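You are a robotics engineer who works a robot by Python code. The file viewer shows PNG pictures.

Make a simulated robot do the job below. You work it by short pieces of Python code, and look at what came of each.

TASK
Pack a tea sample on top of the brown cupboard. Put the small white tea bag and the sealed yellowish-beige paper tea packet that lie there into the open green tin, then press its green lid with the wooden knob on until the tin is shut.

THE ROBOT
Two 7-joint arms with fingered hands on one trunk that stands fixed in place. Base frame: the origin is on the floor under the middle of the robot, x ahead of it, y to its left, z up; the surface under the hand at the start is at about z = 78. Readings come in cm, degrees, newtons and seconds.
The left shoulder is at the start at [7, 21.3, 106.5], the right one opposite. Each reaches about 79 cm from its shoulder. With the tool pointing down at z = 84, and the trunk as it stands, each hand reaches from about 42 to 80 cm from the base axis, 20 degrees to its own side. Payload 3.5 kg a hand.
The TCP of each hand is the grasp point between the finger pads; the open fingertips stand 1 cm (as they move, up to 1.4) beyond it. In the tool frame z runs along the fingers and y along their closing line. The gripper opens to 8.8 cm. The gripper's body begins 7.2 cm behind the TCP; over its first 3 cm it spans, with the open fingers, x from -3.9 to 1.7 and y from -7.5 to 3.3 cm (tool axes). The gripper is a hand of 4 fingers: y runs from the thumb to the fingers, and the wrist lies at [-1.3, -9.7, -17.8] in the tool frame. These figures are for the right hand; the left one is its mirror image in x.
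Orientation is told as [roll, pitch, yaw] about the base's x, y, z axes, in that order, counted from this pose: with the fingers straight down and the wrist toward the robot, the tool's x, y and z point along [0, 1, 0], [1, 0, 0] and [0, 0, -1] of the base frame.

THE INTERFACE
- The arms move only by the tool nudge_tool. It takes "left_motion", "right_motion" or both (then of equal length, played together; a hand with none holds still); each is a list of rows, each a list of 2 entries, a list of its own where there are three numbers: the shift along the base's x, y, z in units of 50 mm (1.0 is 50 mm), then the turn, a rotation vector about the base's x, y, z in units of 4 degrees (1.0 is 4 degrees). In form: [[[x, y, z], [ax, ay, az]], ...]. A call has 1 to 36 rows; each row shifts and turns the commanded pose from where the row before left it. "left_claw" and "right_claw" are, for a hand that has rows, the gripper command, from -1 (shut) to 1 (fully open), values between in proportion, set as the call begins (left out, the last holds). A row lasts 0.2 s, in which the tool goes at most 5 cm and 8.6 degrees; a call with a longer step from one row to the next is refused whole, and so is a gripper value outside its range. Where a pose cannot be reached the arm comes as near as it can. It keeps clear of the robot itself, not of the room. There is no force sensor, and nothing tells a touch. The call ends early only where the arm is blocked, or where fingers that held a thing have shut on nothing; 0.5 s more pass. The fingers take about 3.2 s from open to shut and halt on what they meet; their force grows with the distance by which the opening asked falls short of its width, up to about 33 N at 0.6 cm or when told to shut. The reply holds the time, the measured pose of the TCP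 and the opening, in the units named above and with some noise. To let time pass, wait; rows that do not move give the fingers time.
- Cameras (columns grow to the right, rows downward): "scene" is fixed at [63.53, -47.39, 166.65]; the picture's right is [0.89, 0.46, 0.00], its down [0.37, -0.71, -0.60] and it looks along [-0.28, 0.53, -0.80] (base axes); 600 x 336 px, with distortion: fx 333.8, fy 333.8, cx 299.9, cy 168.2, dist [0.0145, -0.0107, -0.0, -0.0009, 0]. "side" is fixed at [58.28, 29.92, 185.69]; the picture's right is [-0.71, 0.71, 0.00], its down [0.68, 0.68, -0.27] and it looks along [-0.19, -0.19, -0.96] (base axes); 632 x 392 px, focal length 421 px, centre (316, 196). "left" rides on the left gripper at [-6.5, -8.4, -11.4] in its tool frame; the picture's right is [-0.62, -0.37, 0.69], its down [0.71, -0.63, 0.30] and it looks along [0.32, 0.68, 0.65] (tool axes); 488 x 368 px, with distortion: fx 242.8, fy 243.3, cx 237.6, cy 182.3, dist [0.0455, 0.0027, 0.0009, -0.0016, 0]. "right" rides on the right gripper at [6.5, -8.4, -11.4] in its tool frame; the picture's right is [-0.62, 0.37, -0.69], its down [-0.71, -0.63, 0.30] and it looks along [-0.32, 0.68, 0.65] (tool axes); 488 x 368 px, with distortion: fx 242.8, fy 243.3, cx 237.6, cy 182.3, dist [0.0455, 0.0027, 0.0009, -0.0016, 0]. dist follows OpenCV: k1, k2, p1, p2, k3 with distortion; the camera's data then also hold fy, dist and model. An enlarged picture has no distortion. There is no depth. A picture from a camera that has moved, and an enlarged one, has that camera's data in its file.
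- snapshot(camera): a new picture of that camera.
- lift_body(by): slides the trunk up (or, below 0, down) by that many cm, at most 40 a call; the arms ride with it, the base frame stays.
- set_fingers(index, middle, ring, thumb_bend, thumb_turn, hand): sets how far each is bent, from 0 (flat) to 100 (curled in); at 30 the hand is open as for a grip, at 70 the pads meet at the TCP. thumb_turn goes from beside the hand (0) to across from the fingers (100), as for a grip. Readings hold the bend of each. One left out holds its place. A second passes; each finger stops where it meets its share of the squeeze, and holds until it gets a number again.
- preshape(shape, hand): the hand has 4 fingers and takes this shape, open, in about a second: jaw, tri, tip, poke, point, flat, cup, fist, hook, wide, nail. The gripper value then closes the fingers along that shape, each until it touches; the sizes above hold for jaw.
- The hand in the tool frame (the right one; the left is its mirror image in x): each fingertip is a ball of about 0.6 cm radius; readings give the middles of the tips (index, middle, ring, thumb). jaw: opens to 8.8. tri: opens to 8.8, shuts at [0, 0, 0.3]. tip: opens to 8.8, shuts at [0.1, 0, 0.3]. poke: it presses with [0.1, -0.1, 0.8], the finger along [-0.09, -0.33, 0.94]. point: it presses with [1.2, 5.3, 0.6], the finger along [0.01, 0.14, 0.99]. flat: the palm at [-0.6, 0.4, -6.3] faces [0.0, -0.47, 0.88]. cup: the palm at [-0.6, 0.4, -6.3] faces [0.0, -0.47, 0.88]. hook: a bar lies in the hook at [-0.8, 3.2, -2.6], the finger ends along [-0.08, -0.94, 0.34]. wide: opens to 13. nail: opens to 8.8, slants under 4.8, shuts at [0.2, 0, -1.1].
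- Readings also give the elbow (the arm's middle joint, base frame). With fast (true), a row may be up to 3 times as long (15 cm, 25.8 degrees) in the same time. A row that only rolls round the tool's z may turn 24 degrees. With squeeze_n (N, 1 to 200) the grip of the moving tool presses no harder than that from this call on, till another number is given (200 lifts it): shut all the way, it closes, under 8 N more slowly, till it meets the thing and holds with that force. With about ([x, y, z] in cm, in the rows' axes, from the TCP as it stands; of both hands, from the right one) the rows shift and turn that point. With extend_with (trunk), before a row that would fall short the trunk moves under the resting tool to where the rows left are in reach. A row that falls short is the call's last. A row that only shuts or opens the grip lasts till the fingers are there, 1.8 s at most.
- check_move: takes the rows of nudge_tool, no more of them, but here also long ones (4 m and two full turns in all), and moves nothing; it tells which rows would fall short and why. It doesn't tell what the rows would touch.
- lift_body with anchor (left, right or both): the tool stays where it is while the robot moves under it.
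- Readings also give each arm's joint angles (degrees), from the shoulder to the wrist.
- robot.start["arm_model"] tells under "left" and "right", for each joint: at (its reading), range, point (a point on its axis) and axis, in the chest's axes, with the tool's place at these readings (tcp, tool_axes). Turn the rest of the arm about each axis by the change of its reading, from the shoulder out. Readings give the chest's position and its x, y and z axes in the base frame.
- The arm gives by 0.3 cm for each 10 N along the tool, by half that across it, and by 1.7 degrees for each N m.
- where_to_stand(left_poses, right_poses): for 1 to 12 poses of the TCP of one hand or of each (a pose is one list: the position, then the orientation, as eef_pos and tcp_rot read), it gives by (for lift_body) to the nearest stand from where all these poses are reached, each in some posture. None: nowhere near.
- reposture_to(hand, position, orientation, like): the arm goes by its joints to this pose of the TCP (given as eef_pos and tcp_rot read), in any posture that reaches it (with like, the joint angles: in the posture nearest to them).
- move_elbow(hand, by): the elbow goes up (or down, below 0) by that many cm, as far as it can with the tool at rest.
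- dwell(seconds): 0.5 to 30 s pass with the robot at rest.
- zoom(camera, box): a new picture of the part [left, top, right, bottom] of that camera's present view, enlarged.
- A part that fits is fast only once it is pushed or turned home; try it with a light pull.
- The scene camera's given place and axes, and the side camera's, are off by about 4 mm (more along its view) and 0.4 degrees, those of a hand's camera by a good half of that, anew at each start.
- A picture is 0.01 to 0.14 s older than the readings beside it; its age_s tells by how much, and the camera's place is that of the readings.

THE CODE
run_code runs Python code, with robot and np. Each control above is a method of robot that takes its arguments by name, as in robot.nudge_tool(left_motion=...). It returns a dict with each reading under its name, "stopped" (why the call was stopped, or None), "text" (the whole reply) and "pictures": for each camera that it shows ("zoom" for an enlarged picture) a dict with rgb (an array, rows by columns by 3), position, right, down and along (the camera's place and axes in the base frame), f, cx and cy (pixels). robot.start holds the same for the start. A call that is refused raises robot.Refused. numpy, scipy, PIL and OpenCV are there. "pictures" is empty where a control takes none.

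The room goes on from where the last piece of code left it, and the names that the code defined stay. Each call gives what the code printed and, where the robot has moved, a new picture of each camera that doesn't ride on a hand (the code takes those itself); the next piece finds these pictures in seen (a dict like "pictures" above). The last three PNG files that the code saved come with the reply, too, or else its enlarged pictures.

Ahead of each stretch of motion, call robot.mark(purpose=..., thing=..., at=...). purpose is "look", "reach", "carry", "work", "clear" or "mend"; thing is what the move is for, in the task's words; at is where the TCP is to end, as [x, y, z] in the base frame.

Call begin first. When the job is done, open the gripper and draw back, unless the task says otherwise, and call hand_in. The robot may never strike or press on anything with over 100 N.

Request:
begin()

```text
The code runs in /workdir/runs/start0.
time: 0.0
left_eef_pos: [50.16, 28.86, 115.93]
left_tcp_rot: [-0.1, 0.0, -0.1]
left_finger_gap: 8.75
left_shape: jaw
left_bend: [30.0, 30.0, 30.0, 30.0, 97.0]
left_fingertips: [[-0.49, 4.89, 0.27], [0.94, 5.05, 0.21], [2.26, 4.94, -0.07], [0.02, -4.99, 0.1]]
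left_joint angles: [169.9, 32.1, 31.5, 90.0, 57.7, -35.1, -40.6]
left_elbow: [14.07, 35.93, 131.37]
right_eef_pos: [44.24, -10.42, 118.95]
right_tcp_rot: [-0.1, 0.1, 0.1]
right_finger_gap: 8.75
right_shape: jaw
right_bend: [30.0, 30.0, 30.0, 30.0, 97.0]
right_fingertips: [[0.52, 4.84, 0.18], [-0.94, 4.98, 0.3], [-2.29, 5.07, -0.02], [-0.01, -4.97, 0.08]]
right_joint angles: [169.8, 17.0, 55.1, 94.7, 66.6, -38.8, -16.9]
right_elbow: [13.64, -27.41, 134.68]
trunk travel left (down, up): [-62.8, 21.2]
chest position: [0.3, 0.15, 106.3]
chest axes: [[1.0, 0.0, -0.0022], [0.0, 1.0, -0.0007], [0.0022, 0.0007, 1.0]]
at 0 s; pictures: scene, side
```

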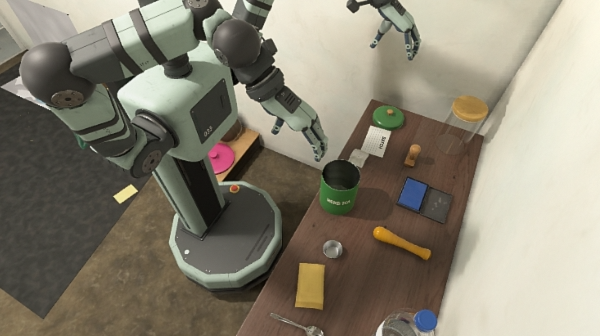

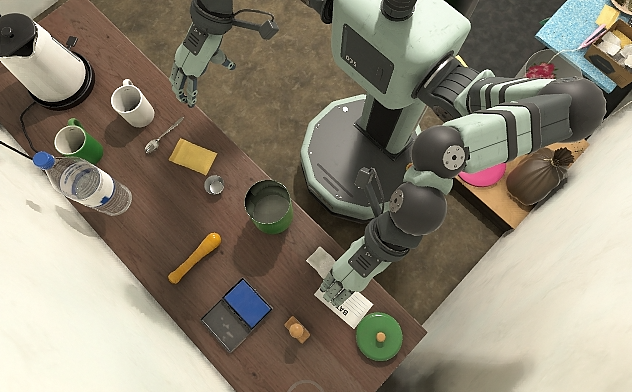

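```python
from PIL import Image
import json
print(robot.start.keys())
for k,v in robot.start['pictures'].items():
    print(k,{a:b for a,b in v.items() if a!='rgb'})
print(robot.start['arm_model'])
z1=robot.zoom(camera='scene',box=[310,90,430,220])
z2=robot.zoom(camera='side',box=[290,230,420,370])
z3=robot.zoom(camera='side',box=[155,120,305,245])
for z in (z1,z2,z3):
    print({a:b for a,b in z['pictures']['zoom'].items() if a!='rgb'}, z['pictures']['zoom']['rgb'].shape)
```

```text
dict_keys(['stopped', 'text', 'time', 'left_eef_pos', 'left_tcp_rot', 'left_finger_gap', 'left_shape', 'left_bend', 'left_fingertips', 'left_joint angles', 'left_elbow', 'right_eef_pos', 'right_tcp_rot', 'right_finger_gap', 'right_shape', 'right_bend', 'right_fingertips', 'right_joint angles', 'right_elbow', 'trunk travel left (down, up)', 'chest position', 'chest axes', 'pictures', 'arm_model'])
scene {'position': array([ 63.53, -47.39, 166.65]), 'right': array([0.8855, 0.4646, 0.    ]), 'down': array([ 0.373 , -0.7109, -0.5962]), 'along': array([-0.277 ,  0.528 , -0.8028]), 'f': 333.8, 'cx': 299.9, 'cy': 168.2, 'fy': 333.8, 'dist': array([ 0.0145, -0.0107, -0.    , -0.0009,  0.    ]), 'model': 'radial', 'age_s': 0.111}
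right {'position': array([ 35.94,  -4.07, 130.33]), 'right': array([ 0.3686, -0.6202,  0.6925]), 'down': array([-0.6309, -0.714 , -0.3036]), 'along': array([ 0.6827, -0.3249, -0.6544]), 'f': 242.8, 'cx': 237.6, 'cy': 182.3, 'fy': 243.3, 'dist': array([ 0.0455,  0.0027,  0.0009, -0.0016,  0.    ]), 'model': 'radial', 'age_s': 0.023}
left {'position': array([ 41.73,  22.47, 127.21]), 'right': array([-0.3693, -0.6201, -0.6921]), 'down': array([-0.63  ,  0.7146, -0.304 ]), 'along': array([ 0.6831,  0.3237, -0.6545]), 'f': 242.8, 'cx': 237.6, 'cy': 182.3, 'fy': 243.3, 'dist': array([ 0.0455,  0.0027,  0.0009, -0.0016,  0.    ]), 'model': 'radial', 'age_s': 0.026}
side {'position': array([ 58.28,  29.92, 185.69]), 'right': array([-0.7051,  0.7091,  0.    ]), 'down': array([ 0.6833,  0.6795, -0.2671]), 'along': array([-0.1894, -0.1883, -0.9637]), 'f': 421.3, 'cx': 316.0, 'cy': 196.0, 'age_s': 0.068}
{'left': {'at': [169.88, 32.13, 31.51, 90.0, 57.73, -35.09, -40.57], 'range': [[-66.0, 170.0], [-23.0, 147.0], [-147.0, 147.0], [2.0, 144.0], [-84.0, 84.0], [-115.0, 115.0], [-172.0, 172.0]], 'point': [[6.76, 14.47, 0.04], [6.76, 21.22, 0.05], [8.07, 25.92, 7.43], [13.67, 35.62, 25.03], [33.77, 27.34, 30.22], [39.86, 30.05, 27.43], [43.19, 30.05, 23.05]], 'axis': [[0.0, -1.0, -0.0007], [-0.9848, -0.0001, 0.1736], [-0.147, -0.5313, -0.8343], [0.436, 0.7223, -0.5368], [0.1469, 0.5313, 0.8343], [0.5179, -0.76, 0.3928], [-0.6051, -0.0009, 0.7961]], 'slides': [False, False, False, False, False, False, False], 'tcp': [49.62, 28.81, 9.68], 'tool_axes': [[-0.0001, 1.0, 0.0011], [1.0, 0.0001, 0.0042], [0.0042, 0.0011, -1.0]]}, 'right': {'at': [169.8, 16.98, 55.12, 94.68, 66.62, -38.75, -16.93], 'range': [[-66.0, 170.0], [-23.0, 147.0], [-147.0, 147.0], [2.0, 144.0], [-84.0, 84.0], [-115.0, 115.0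], [-172.0, 172.0]], 'point': [[6.76, -14.61, 0.02], [6.76, -21.36, 0.02], [8.24, -23.95, 8.35], [13.45, -27.73, 28.19], [27.13, -10.53, 32.25], [33.99, -11.85, 30.37], [37.32, -11.85, 25.99]], 'axis': [[0.0, -1.0, -0.0007], [0.9846, 0.0001, -0.1748], [0.1672, -0.2927, 0.9415], [-0.7785, 0.5468, 0.3083], [-0.216, 0.2277, -0.9495], [-0.232, -0.9565, -0.1767], [0.6045, 0.0005, -0.7966]], 'slides': [False, False, False, False, False, False, False], 'tcp': [43.74, -10.58, 12.62], 'tool_axes': [[0.0, 1.0, 0.0007], [1.0, 0.0, 0.0033], [0.0033, 0.0007, -1.0]]}}
{'position': array([ 63.53, -47.39, 166.65]), 'right': array([0.8855, 0.4646, 0.    ]), 'down': array([ 0.373 , -0.7109, -0.5962]), 'along': array([-0.277 ,  0.528 , -0.8028]), 'f': 852.8, 'cx': 120.9, 'cy': 199.6, 'age_s': 0.111} (332, 600, 3)
{'position': array([ 58.28,  29.92, 185.69]), 'right': array([-0.7051,  0.7091,  0.    ]), 'down': array([ 0.6833,  0.6795, -0.2671]), 'along': array([-0.1894, -0.1883, -0.9637]), 'f': 1179.8, 'cx': 206.8, 'cy': -95.2, 'age_s': 0.068} (392, 632, 3)
{'position': array([ 58.28,  29.92, 185.69]), 'right': array([-0.7051,  0.7091,  0.    ]), 'down': array([ 0.6833,  0.6795, -0.2671]), 'along': array([-0.1894, -0.1883, -0.9637]), 'f': 1321.3, 'cx': 585.7, 'cy': 238.3, 'age_s': 0.068} (392, 632, 3)
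at 0 s; pictures: 002_zoom.png, 003_zoom.png, 004_zoom.png
```

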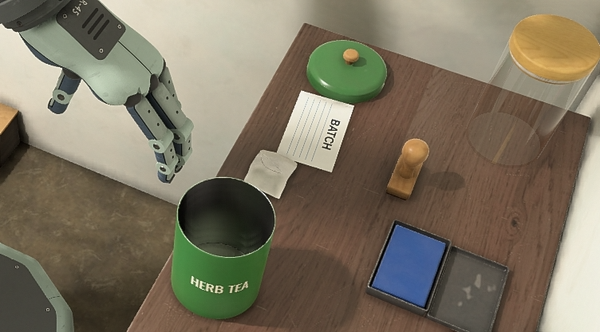

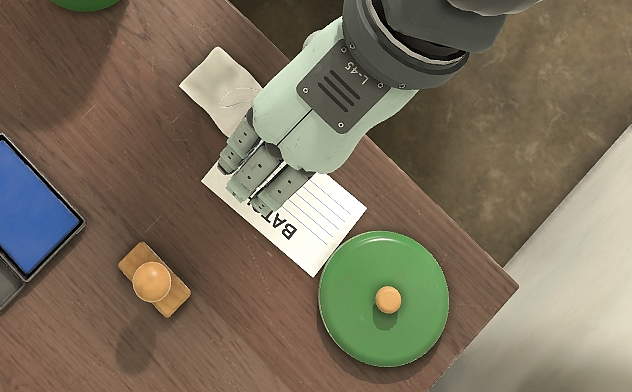

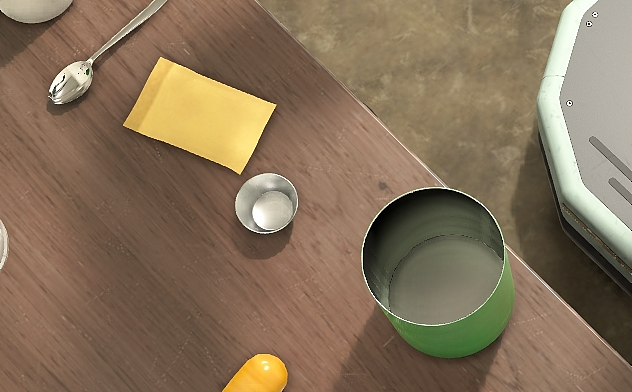

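```python
import cv2
def ray(p,u,v):
    fy=p.get('fy',p['f'])
    if 'dist' in p and p['dist'] is not None:
        K=np.array([[p['f'],0,p['cx']],[0,fy,p['cy']],[0,0,1]])
        x,y=cv2.undistortPoints(np.array([[[u,v]]],float),K,np.array(p['dist'],float))[0,0]
    else:
        x=(u-p['cx'])/p['f']; y=(v-p['cy'])/fy
    d=np.array(p['along'])+x*np.array(p['right'])+y*np.array(p['down'])
    return np.array(p['position'],float), d/np.linalg.norm(d)
def onz(p,u,v,z):
    o,d=ray(p,u,v); return o+d*(z-o[2])/d[2]
def proj(p,X):
    X=np.atleast_2d(np.array(X,float))-p['position']
    c=np.stack([X@p['right'],X@p['down'],X@p['along']],1)
    K=np.array([[p['f'],0,p['cx']],[0,p.get('fy',p['f']),p['cy']],[0,0,1]])
    d=np.array(p.get('dist',np.zeros(5)),float)
    return cv2.projectPoints(c,np.zeros(3),np.zeros(3),K,d)[0].reshape(-1,2)
def tri(*obs):
    A=np.zeros((3,3));b=np.zeros(3);rs=[]
    for p,u,v in obs:
        o,d=ray(p,u,v);M=np.eye(3)-np.outer(d,d);A+=M;b+=M@o;rs.append((o,M))
    X=np.linalg.solve(A,b)
    return X,[round(float(np.linalg.norm(M@(X-o))),2) for o,M in rs]
def zm(cam,box):
    return robot.zoom(camera=cam,box=box)['pictures']['zoom']
def save(p,name,s=2):
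    im=Image.fromarray(np.asarray(p['rgb']).astype(np.uint8)); im=im.resize((int(im.width*s),int(im.height*s)),Image.LANCZOS); im.save(name)
np.set_printoptions(precision=2,suppress=True)
A_bag=zm('scene',[335,130,390,185]); A_pack=zm('scene',[280,255,340,315]); A_lid=zm('scene',[360,90,416,146])
save(A_bag,'a.png');save(A_pack,'b.png');save(A_lid,'c.png')
```

```text
at 0 s; pictures: a.png, b.png, c.png
```

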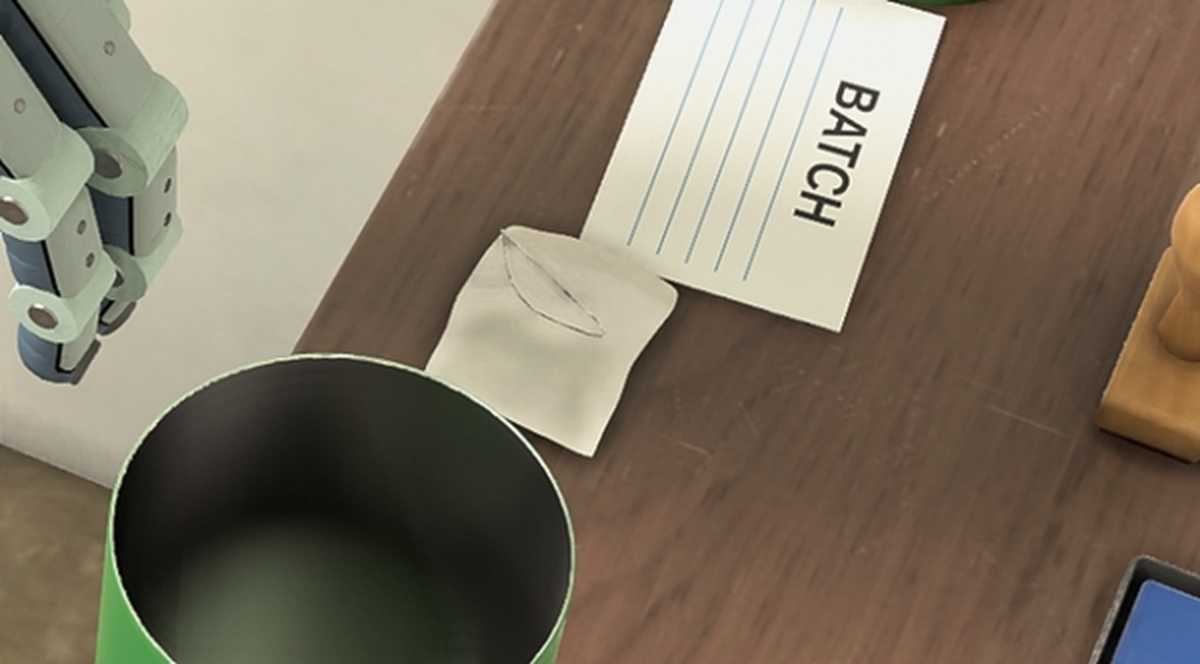

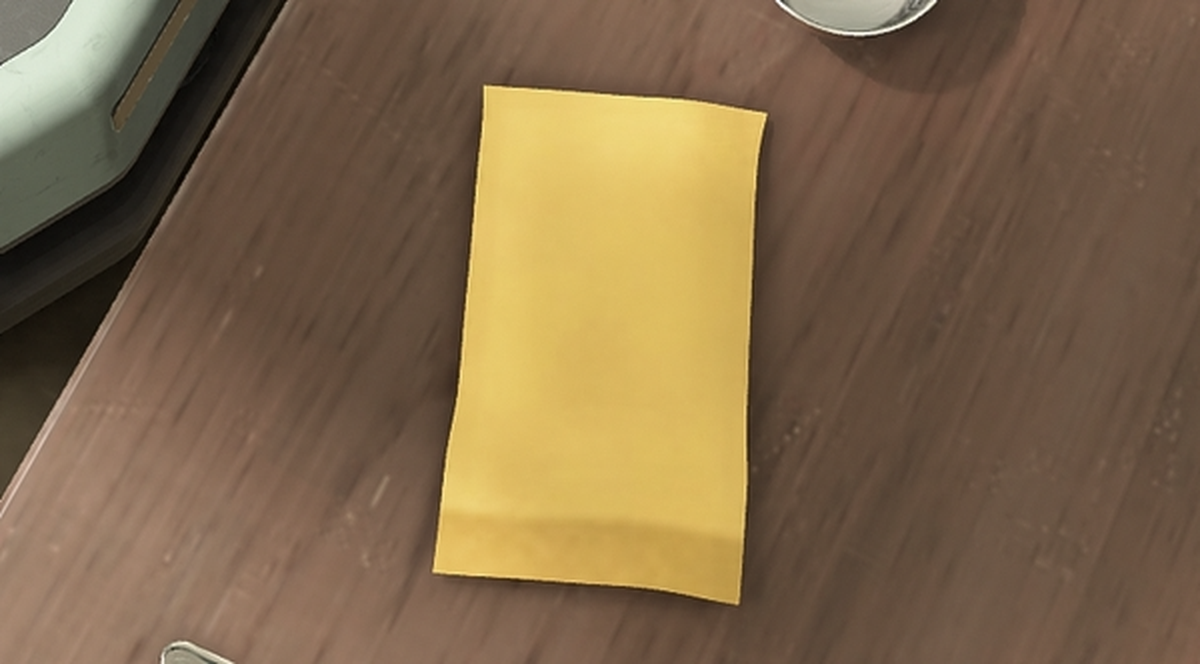

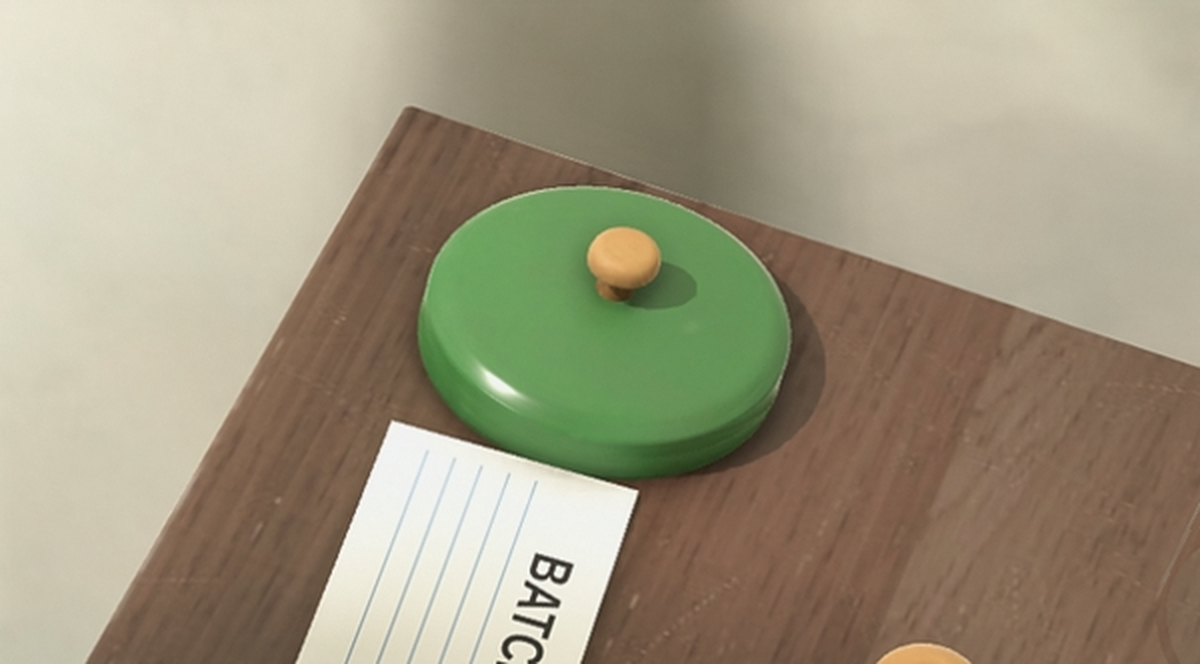

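```python
B_bag=zm('side',[290,232,356,298]); B_pack=zm('side',[160,125,226,191]); B_lid=zm('side',[346,304,412,370])
save(B_bag,'a.png');save(B_pack,'b.png');save(B_lid,'c.png')
```

```text
at 0 s; pictures: a.png, b.png, c.png
```

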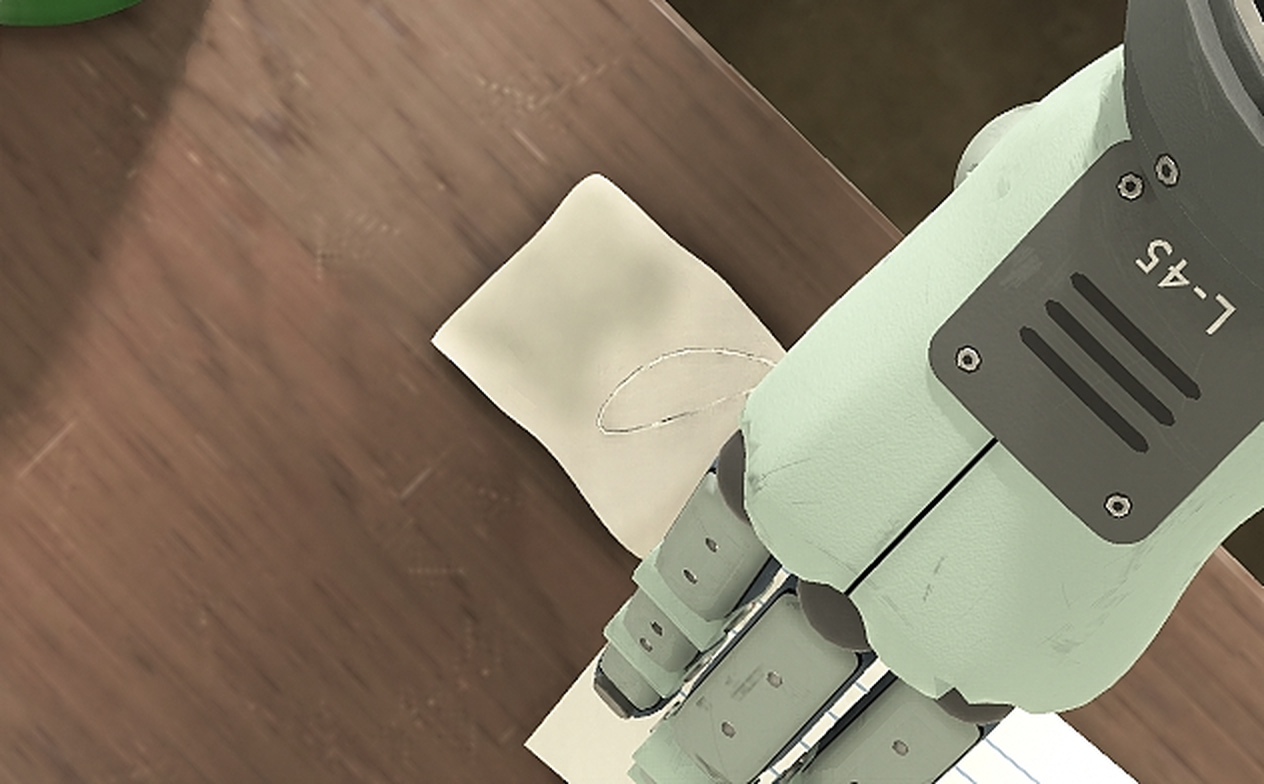

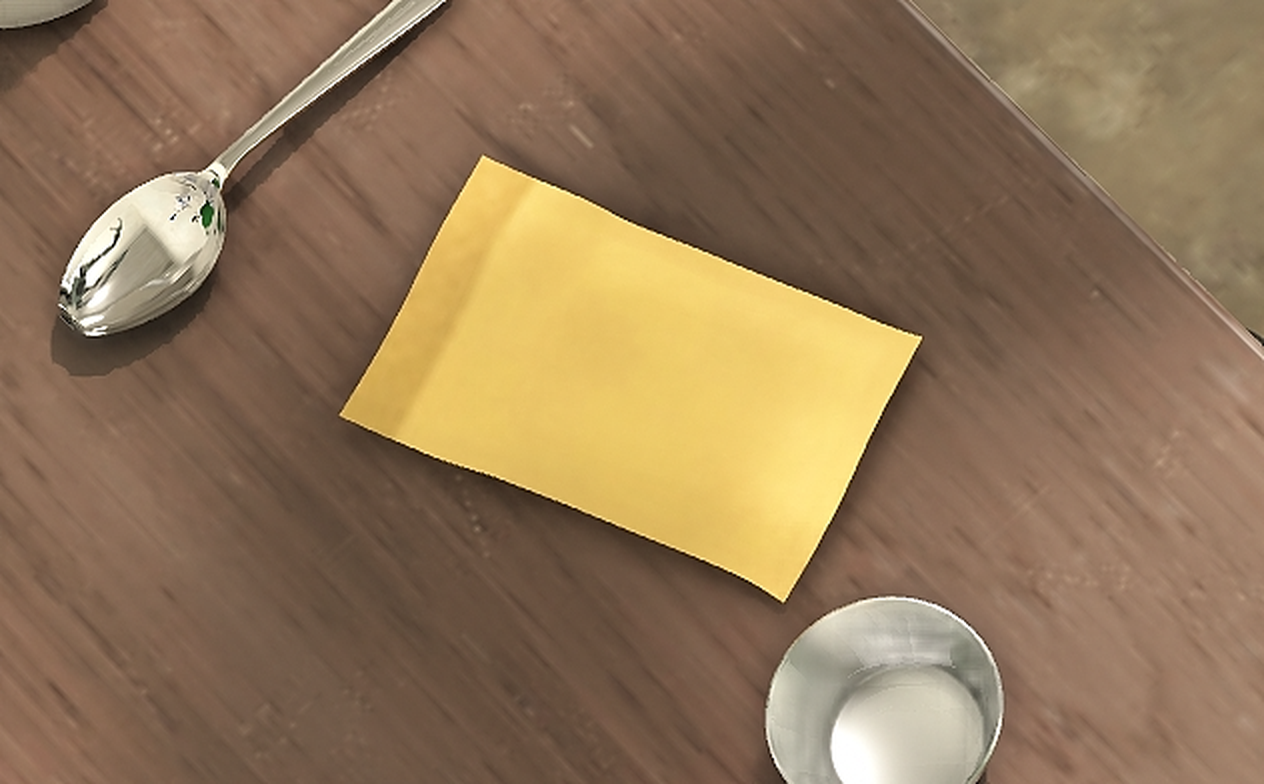

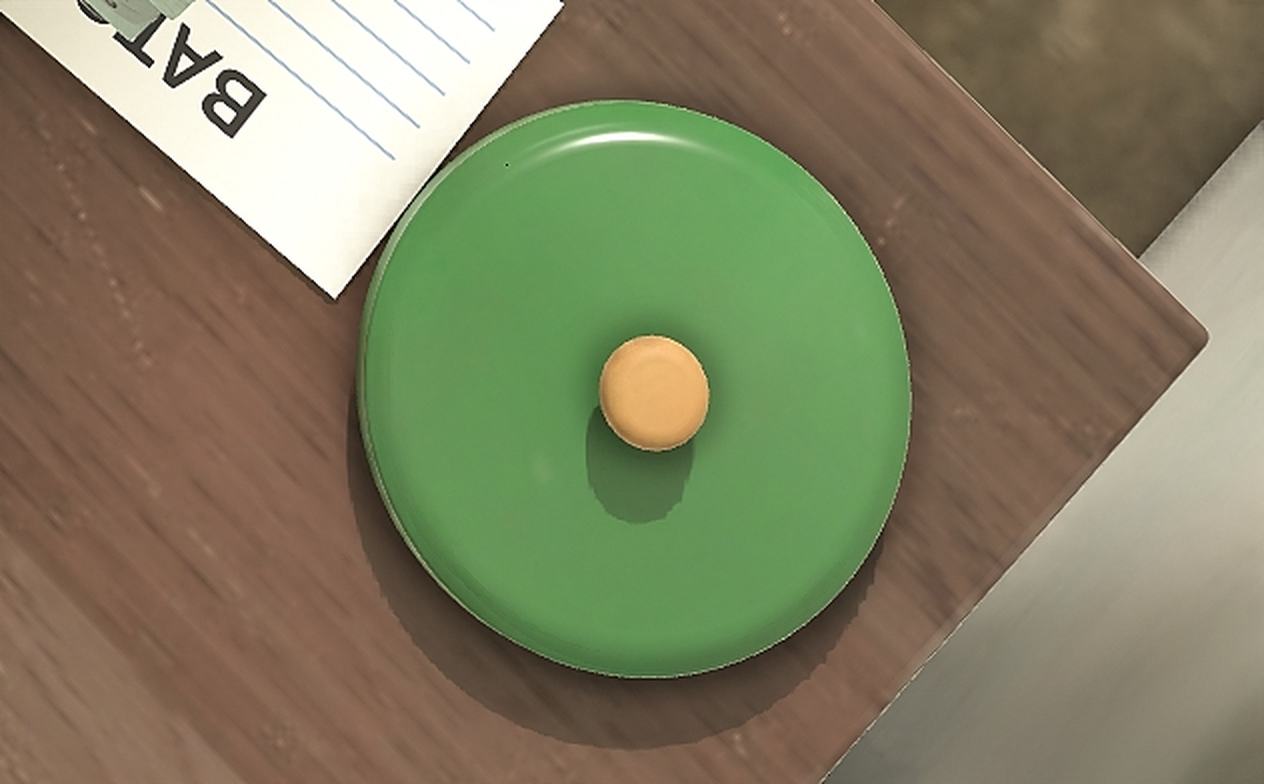

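```python
A_tin=zm('scene',[310,155,370,217]); B_tin=zm('side',[236,174,302,240])
save(A_tin,'a.png');save(B_tin,'b.png')
L0=robot.snapshot(camera='left')['pictures']['left'];R0=robot.snapshot(camera='right')['pictures']['right']
Image.fromarray(np.hstack([L0['rgb'],R0['rgb']]).astype(np.uint8)).resize((1464,552)).save('c.png')
```

```text
at 0 s; pictures: a.png, b.png, c.png
```

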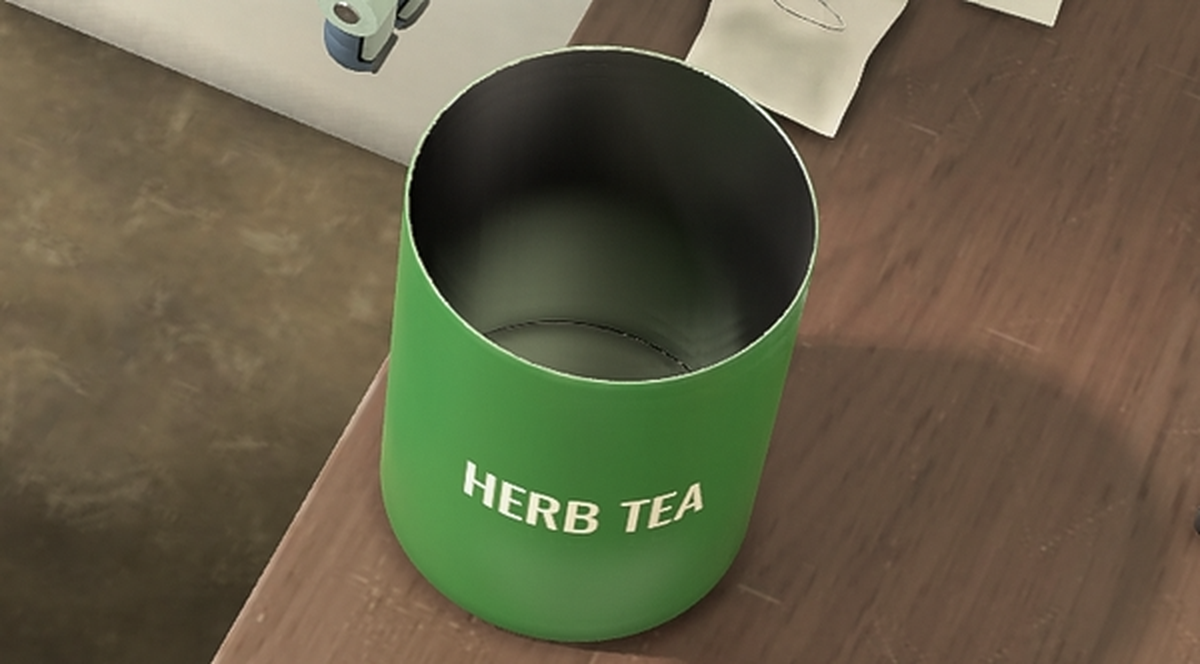

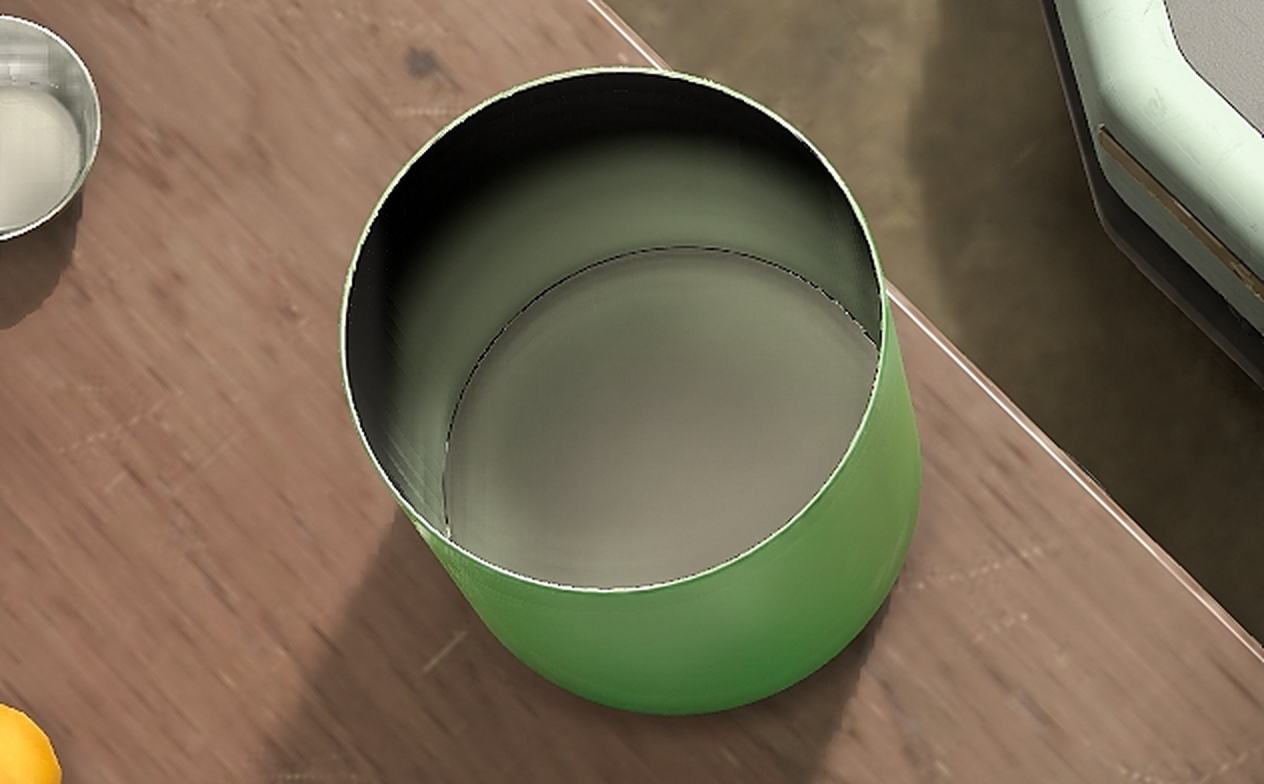

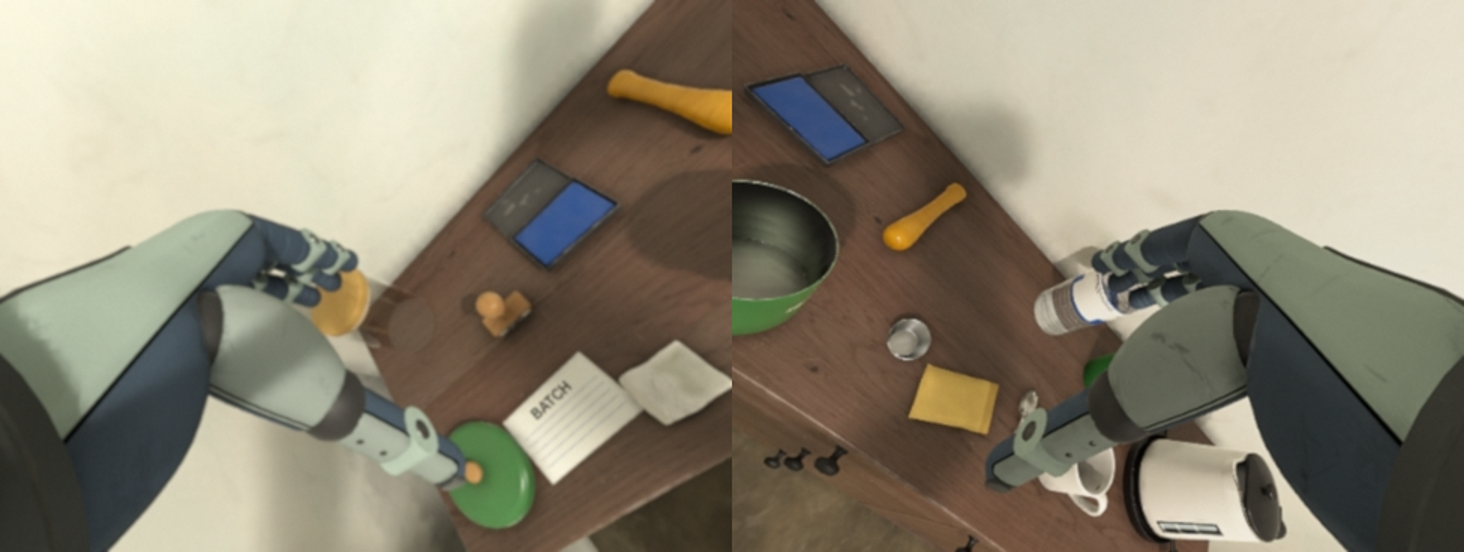

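```python
def T(*obs,s=2): 
    return tri(*[(p,u/s,v/s) for p,u,v in obs])
print('pack')
for a,b in [((484,86),(922,337)),((767,114),(784,602)),((739,604),(340,415)),((434,572),(484,156))]:
    print(T((A_pack,*a),(B_pack,*b)))
print('card',T((A_lid,638,491),(B_lid,336,298)),T((A_lid,392,421),(B_lid,563,2)),T((A_bag,840,331),(B_bag,526,745)))
print('corner',T((A_lid,408,105),(B_lid,1210,338)))
print('knob',T((A_lid,624,258),(B_lid,654,393)))
print('bag',T((A_bag,592,457),(B_bag,432,341)),T((A_bag,603,334),(B_bag,602,430)))
L_bag=zm('left',[395,205,487,297]); R_pack=zm('right',[100,220,195,315]); L_lid=zm('left',[285,270,375,360])
save(L_bag,'a.png');save(R_pack,'b.png');save(L_lid,'c.png')
```

```text
pack
(array([ 47.85, -18.07,  79.34]), [0.2, 0.2])
(array([ 54.23, -15.52,  79.36]), [0.19, 0.19])
(array([ 58.4 , -25.97,  79.38]), [0.23, 0.23])
(array([ 52.03, -28.52,  79.31]), [0.24, 0.24])
card (array([54.54, 39.07, 79.72]), [0.03, 0.03]) (array([47.04, 38.38, 79.71]), [0.02, 0.02]) (array([55.66, 26.58, 79.59]), [0.07, 0.07])
corner (array([42.56, 52.13, 79.52]), [0.05, 0.05])
knob (array([51.56, 44.33, 83.39]), [0.01, 0.01])
bag (array([51.18, 19.32, 79.62]), [0.08, 0.08]) (array([49.97, 23.18, 79.91]), [0.06, 0.06])
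at 0 s; pictures: a.png, b.png, c.png
```

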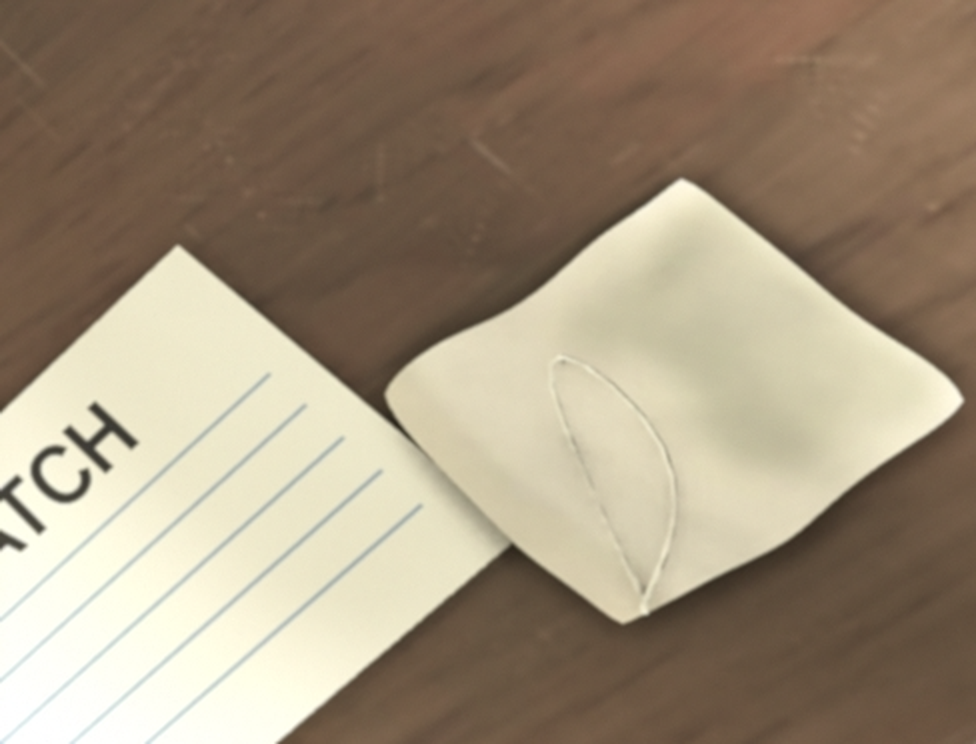

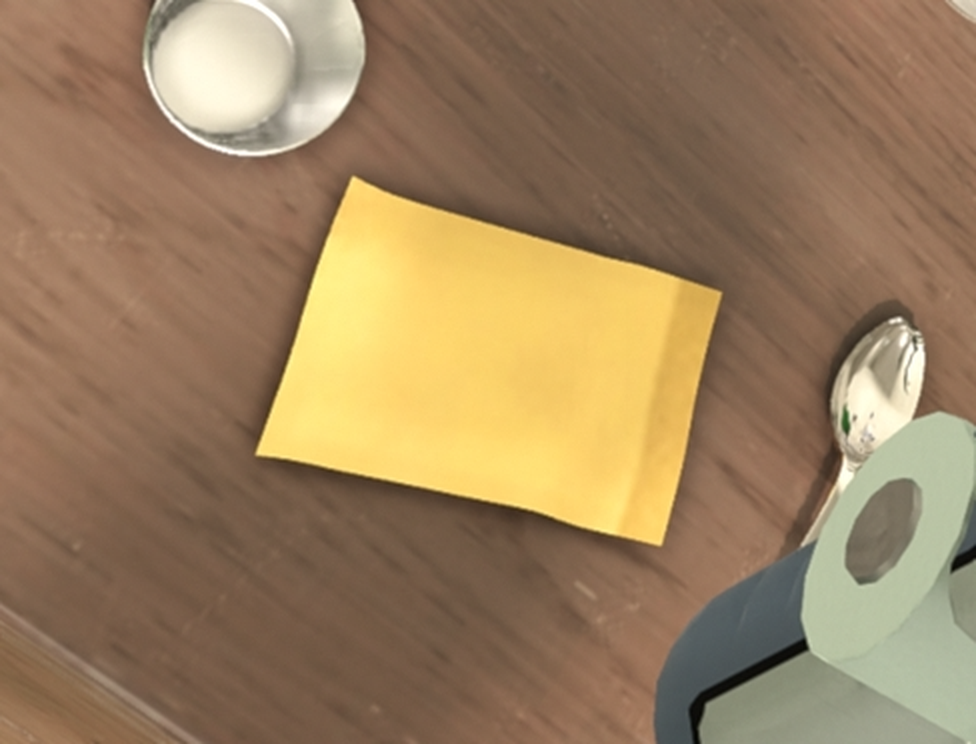

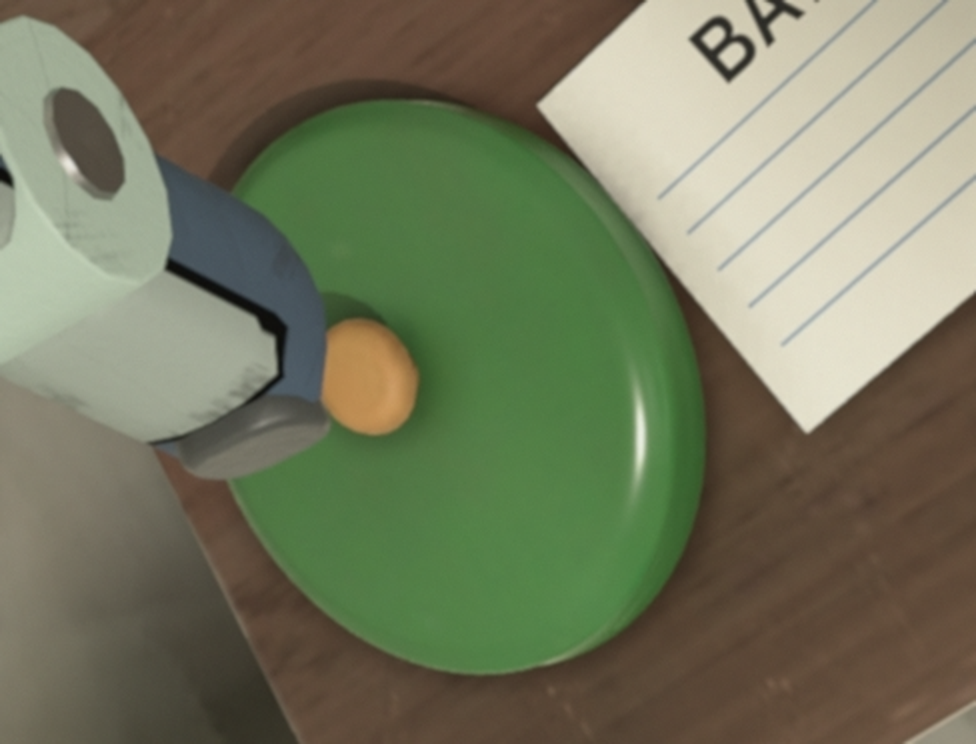

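```python
from scipy.optimize import least_squares
from scipy.spatial.transform import Rotation as Rot
OBS=[] # (cam, pic, name, u, v)
def add(cam,p,s=2,**pts):
    for n,(u,v) in pts.items(): OBS.append((cam,p,n,u/s,v/s))
add('scene',A_pack,p1=(484,86),p2=(767,114),p3=(739,604),p4=(434,572))
add('side',B_pack,p1=(922,337),p2=(784,602),p3=(340,415),p4=(484,156))
add('right',R_pack,p1=(256,456),p2=(353,177),p3=(722,292),p4=(662,545))
add('scene',A_lid,c1=(638,491),c2=(392,421),corner=(408,105),knob=(624,258),l1=(537,481),l5=(428,450))
add('side',B_lid,c1=(336,298),c2=(563,2),corner=(1210,338),knob=(654,393),l1=(395,159),l5=(495,31))
add('left',L_lid,c1=(537,105),c2=(808,434),knob=(367,377),l1=(659,198),l5=(782,346))
add('scene',A_bag,c3=(840,331),b1=(592,457),loop=(603,334),m1=(745,280),m5=(628,245),st=(502,232))
add('side',B_bag,c3=(526,745),b1=(432,341),loop=(602,430),b2=(597,173))
add('left',L_bag,c3=(178,244),b1=(682,178),loop=(559,357),m1=(271,373),m5=(421,505),b2=(964,400),st=(644,612))
CAMS=['scene','side','left','right']
def corr(p,c):
    # c: 3 shift in cam axes (cm), 3 rotvec deg in cam axes
    M=np.stack([p['right'],p['down'],p['along']],1)
    M2=M@Rot.from_rotvec(np.radians(c[3:])).as_matrix()
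    q=dict(p); q['position']=p['position']+M@c[:3]; q['right'],q['down'],q['along']=M2.T
    return q
SIG={'scene':[.4,.4,.6,.4,.4,.4],'side':[.4,.4,.6,.4,.4,.4],'left':[.2,.2,.3,.22,.22,.22],'right':[.2,.2,.3,.22,.22,.22]}
KNOWN={}
FLAT=[['c1','c2','c3','l1','l5','m1','m5'],['p1','p2','p3','p4']]
def BA():
    global CC,PT
    names=sorted({o[2] for o in OBS})
    X0=[KNOWN[n][0] if n in KNOWN else tri(*[(o[1],o[3],o[4]) for o in OBS if o[2]==n])[0] for n in names]
    def f(x):
        cc={c:x[6*i:6*i+6] for i,c in enumerate(CAMS)}
        P=dict(zip(names,x[24:].reshape(-1,3)))
        r=[cc[c]/(np.array(SIG[c])*0.7) for c in CAMS]
        for c,p,n,u,v in OBS:
            o,d=ray(corr(p,cc[c]),u,v); e=P[n]-o; r.append((e-d*(e@d))/0.05)
        for n,(X,s) in KNOWN.items():
            if n in P: r.append((P[n]-X)/s)
        for g in FLAT:
            z=np.array([P[n][2] for n in g]); r.append((z-z.mean())/0.05)
        return np.concatenate(r)
    s=least_squares(f,np.r_[np.zeros(24),np.ravel(X0)])
    cov=np.linalg.inv(s.jac.T@s.jac); sd=np.sqrt(np.diag(cov))
    CC={c:s.x[6*i:6*i+6] for i,c in enumerate(CAMS)}; PT=dict(zip(names,s.x[24:].reshape(-1,3)))
    print('cost',s.cost)
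    for c in CAMS: print(c,CC[c])
    for i,n in enumerate(names): print(n,PT[n],sd[24+3*i:27+3*i])
BA()
def circ(obs,x0,s=2):
    def f(x):
        return [np.linalg.norm(onz(corr(p,CC[c]),u/s,v/s,x[2])[:2]-x[:2])-x[3] for c,p,pts in obs for u,v in pts]
    r=least_squares(f,x0); return r.x,np.abs(r.fun).max()
tinobs=[('scene',A_tin,[(600,47),(408,205),(818,228),(620,381),(480,334),(750,347),(470,88),(760,107)]),('side',B_tin,[(620,69),(343,335),(884,320),(605,591),(450,541),(800,135),(410,162),(800,516)])]
print(circ(tinobs,[50,3,92,5.7]))
```

```text
cost 4.079547263119529
scene [ 0.01  0.09  0.21 -0.29  0.04  0.26]
side [-0.    0.09 -0.12 -0.22 -0.06 -0.1 ]
left [-0.03 -0.03 -0.08 -0.01 -0.02 -0.04]
right [-0.03  0.03  0.   -0.02 -0.05 -0.01]
b1 [51.45 19.5  78.3 ] [0.17 0.15 0.32]
b2 [46.4  19.48 78.34] [0.16 0.15 0.5 ]
c1 [54.86 39.53 78.18] [0.18 0.21 0.33]
c2 [47.26 38.84 78.18] [0.17 0.2  0.34]
c3 [55.97 26.84 78.18] [0.18 0.16 0.33]
corner [42.72 52.8  77.85] [0.19 0.27 0.39]
knob [51.82 44.87 81.81] [0.18 0.23 0.34]
l1 [52.01 38.5  78.18] [0.18 0.2  0.33]
l5 [48.67 38.22 78.17] [0.17 0.2  0.34]
loop [50.23 23.38 78.59] [0.17 0.16 0.32]
m1 [52.99 27.35 78.18] [0.17 0.17 0.33]
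m5 [49.64 27.08 78.17] [0.17 0.17 0.33]
p1 [ 48.07 -18.21  78.32] [0.16 0.17 0.34]
p2 [ 54.5  -15.66  78.32] [0.17 0.16 0.33]
p3 [ 58.69 -26.2   78.32] [0.19 0.2  0.34]
p4 [ 52.27 -28.75  78.32] [0.17 0.21 0.34]
st [46.36 25.63 78.46] [0.16 0.16 0.33]
(array([49.04,  4.76, 91.49,  5.25]), np.float64(0.042233621203242144))
at 0 s; pictures: none, as the robot has not moved
```

```python
R0m=np.array([[0,1,0],[1,0,0],[0,0,-1.]]).T
def Rm(rpy): return Rot.from_euler('xyz',rpy,degrees=True)
def toolM(rpy): return Rm(rpy).as_matrix()@R0m
def longrows(p0,r0,wps):
    rows=[];p=np.array(p0,float);r=Rm(r0)
    for q,e in wps:
        r2=Rm(e); rows.append([((np.array(q)-p)/5).tolist(),((r2*r.inv()).as_rotvec(degrees=True)/4).tolist()]); p=np.array(q,float); r=r2
    return rows
S=robot.start
print(robot.check_move(left_motion=longrows(S['left_eef_pos'],S['left_tcp_rot'],[([48.9,22.3,86],[0,0,0]),([48.9,22.3,78.8],[0,0,0]),([48.9,22.3,96],[0,0,0]),([49,4.7,96],[0,0,0]),([49,4.7,88],[0,0,0]),([49,4.7,97],[0,0,0]),([51.8,44.7,95],[0,0,0]),([51.8,44.7,81.3],[0,0,0]),([51.8,44.7,98],[0,0,0]),([49,4.7,98],[0,0,0]),([49,4.7,92],[0,0,0])]))['text'])
for yaw in (20,0,-20,-40):
  print(yaw,robot.check_move(right_motion=longrows(S['right_eef_pos'],S['right_tcp_rot'],[([52.4,-19.7,86],[0,0,21.7]),([52.4,-19.7,78.8],[0,0,21.7]),([52.4,-19.7,90],[0,0,21.7]),([50,-8,103],[60,0,yaw]),([49,4.7,103],[80,0,yaw]),([49,4.7,95],[80,0,yaw])]))['text'])
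print(toolM([80,0,0]))
lidobs=[('side',B_lid,[(620,100),(357,380),(911,400),(650,678),(450,160),(820,186),(830,600),(440,590)])]
for z in (78,79,79.5):
    P=np.array([onz(corr(B_lid,CC['side']),u/2,v/2,z) for u,v in lidobs[0][2]])
    print(z,np.linalg.norm(P[:,:2]-PT['knob'][:2],axis=1))
for u,v in [(682,178),(964,400),(622,624),(385,395),(530,295),(790,540),(850,485),(600,235),(440,335)]:
    print(onz(corr(L_bag,CC['left']),u/2,v/2,78.35))
```

```text
every row is in reach
left fingertips at the last pose, as now bent (base frame): [[53.8, 4.2, 91.9], [53.9, 5.6, 91.8], [53.8, 7.0, 92.1], [43.9, 4.7, 92.0]]
20 every row is in reach
right fingertips at the last pose, as now bent (base frame): [[53.4, 6.6, 95.5], [53.6, 6.5, 94.1], [53.7, 5.9, 92.8], [44.2, 3.0, 95.0]]
0 every row is in reach
right fingertips at the last pose, as now bent (base frame): [[53.8, 4.9, 95.5], [53.9, 4.8, 94.1], [53.9, 4.2, 92.8], [43.9, 4.7, 95.0]]
-20 every row is in reach
right fingertips at the last pose, as now bent (base frame): [[53.6, 3.2, 95.5], [53.6, 3.0, 94.1], [53.5, 2.5, 92.8], [44.2, 6.4, 95.0]]
-40 right hand would fall short: row 6 (row 6: the arm would meet the robot's body; short by 7.8 cm and 0.0 degrees; another posture of the arm reaches the last pose; with extend_with the robot looks for a place from which the rows are in reach)
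right fingertips at the last pose, as now bent (base frame): [[52.8, 1.7, 95.5], [52.8, 1.5, 94.1], [52.5, 1.1, 92.8], [45.1, 7.9, 95.0]]
[[ 0.    1.    0.  ]
 [ 0.17  0.    0.98]
 [ 0.98  0.   -0.17]]
78 [5.54 5.52 5.81 5.7  5.57 5.64 5.78 5.63]
79 [5.54 5.61 5.61 5.59 5.65 5.53 5.59 5.64]
79.5 [5.55 5.65 5.51 5.53 5.69 5.47 5.49 5.64]
[51.43 19.52 78.35]
[46.39 19.51 78.35]
[46.41 26.05 78.35]
[51.44 26.07 78.35]
[51.36 22.86 78.35]
[46.1  23.06 78.35]
[46.28 21.73 78.35]
[51.47 21.22 78.35]
[51.71 24.53 78.35]
at 0 s; pictures: scene, side
```

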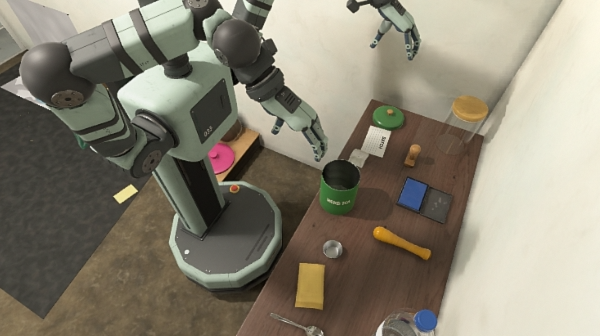

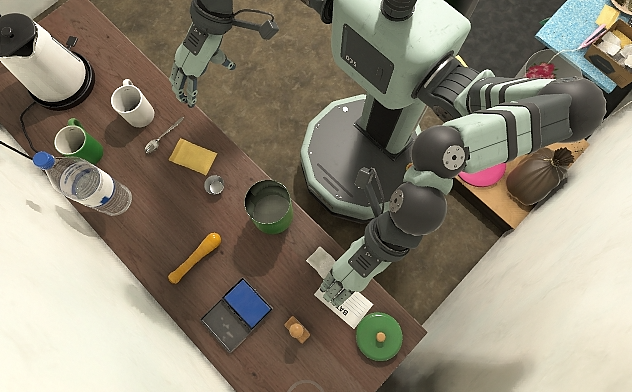

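```python
from scipy.interpolate import PchipInterpolator
from scipy.spatial.transform import Slerp
CMD={h:(np.array(S[h+'_eef_pos'],float),Rm([0,0,0])) for h in ('left','right')}
LAST=S
def plan(h,wps,v=3.5,w=6.5,nmin=2,n=None):
    p0,r0=CMD[h]
    P=[p0]+[np.array(a,float) for a,_ in wps]; Rr=[r0]
    for _,e in wps: Rr.append(Rr[-1] if e is None else (e if isinstance(e,Rot) else Rm(e)))
    d=[max(np.linalg.norm(P[i+1]-P[i])/v,np.degrees((Rr[i+1]*Rr[i].inv()).magnitude())/w,1e-3) for i in range(len(wps))]
    s=np.r_[0,np.cumsum(d)]
    fp=PchipInterpolator(s,np.array(P)); fr=Slerp(s,Rot.concatenate(Rr))
    N=n or max(nmin,int(np.ceil(s[-1]))+2)
    while True:
        wt=np.array([min(1,(i+1)/3,(N-i)/3) for i in range(N)]); t=np.clip(np.r_[0,np.cumsum(wt)]/wt.sum()*s[-1],0,s[-1])
        pp=fp(t); rr=fr(t)
        rows=[[((pp[i+1]-pp[i])/5).tolist(),((rr[i+1]*rr[i].inv()).as_rotvec(degrees=True)/4).tolist()] for i in range(N)]
        if max(np.linalg.norm(r[0]) for r in rows)<0.98 and max(np.linalg.norm(r[1]) for r in rows)<2.1: break
        N+=1
    return rows,(P[-1],Rr[-1])
def show(r,h):
    print('t',r['time'],'stopped',r['stopped'])
    for k in ('eef_pos','tcp_rot','finger_gap','bend','fingertips','joint angles','elbow'): print(' ',k,r[h+'_'+k])
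    print('  chest',r['chest position'],'cmd',CMD[h][0],CMD[h][1].as_euler('xyz',degrees=True))
def go(h,wps,gap=None,v=3.5,w=6.5,nmin=2,**kw):
    global LAST
    rows,end=plan(h,wps,v,w,nmin)
    a={h+'_motion':rows}
    if gap is not None: a[h+'_claw']=float(np.clip(gap/4.4-1,-1,1))
    r=robot.nudge_tool(**a,**kw); CMD[h]=end; LAST=r; show(r,h); return r
def grip(h,gap,n=1,**kw):
    global LAST
    r=robot.nudge_tool(**{h+'_motion':[[[0,0,0],[0,0,0]]]*n,h+'_claw':float(np.clip(gap/4.4-1,-1,1))},**kw); LAST=r; show(r,h); return r
def snap(c): return robot.snapshot(camera=c)['pictures'][c]
sp=S['pictures']['side']
print('wall',onz(sp,440,303,0),onz(sp,505,237,0))
robot.mark(purpose='reach',thing='small white tea bag',at=[48.9,22.3,83.5])
r=go('left',[([48.9,22.3,83.5],[0,0,0])],gap=6.6)
print(r['text'])
L1=snap('left'); save(L1,'a.png')
```

```text
wall [18.07 64.66  0.  ] [-24.13  66.68   0.  ]
t 3.5 stopped None
  eef_pos [48.73, 22.38, 83.55]
  tcp_rot [-0.2, 0.1, -0.1]
  finger_gap 6.57
  bend [40.0, 40.0, 40.0, 41.0, 99.0]
  fingertips [[-0.54, 3.83, 0.35], [0.92, 3.87, 0.27], [2.27, 3.97, -0.06], [0.04, -4.02, 0.22]]
  joint angles [130.6, 43.6, 38.4, 124.0, 45.0, 22.7, -20.3]
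  elbow [25.76, 40.47, 119.61]
  chest [0.34, 0.15, 106.28] cmd [48.9 22.3 83.5] [0. 0. 0.]
time: 3.5
left_eef_pos: [48.73, 22.38, 83.55]
left_tcp_rot: [-0.2, 0.1, -0.1]
left_finger_gap: 6.57
left_shape: jaw
left_bend: [40.0, 40.0, 40.0, 41.0, 99.0]
left_fingertips: [[-0.54, 3.83, 0.35], [0.92, 3.87, 0.27], [2.27, 3.97, -0.06], [0.04, -4.02, 0.22]]
left_joint angles: [130.6, 43.6, 38.4, 124.0, 45.0, 22.7, -20.3]
left_elbow: [25.76, 40.47, 119.61]
right_eef_pos: [44.26, -10.38, 118.97]
right_tcp_rot: [-0.2, 0.1, 0.1]
right_finger_gap: 8.79
right_shape: jaw
right_bend: [30.0, 30.0, 30.0, 30.0, 97.0]
right_fingertips: [[0.52, 4.84, 0.18], [-0.94, 4.98, 0.3], [-2.29, 5.07, -0.02], [-0.01, -4.97, 0.08]]
right_joint angles: [169.8, 16.9, 55.1, 94.5, 66.7, -38.9, -17.0]
right_elbow: [13.64, -27.41, 134.68]
left joints allow a turn about the tool's z of: [210.0, -230.0]
trunk travel left (down, up): [-62.8, 21.2]
chest position: [0.34, 0.15, 106.28]
chest axes: [[1.0, 0.0, -0.0025], [0.0, 1.0, -0.0007], [0.0025, 0.0007, 1.0]]
at 4 s; pictures: scene, side, a.png
```

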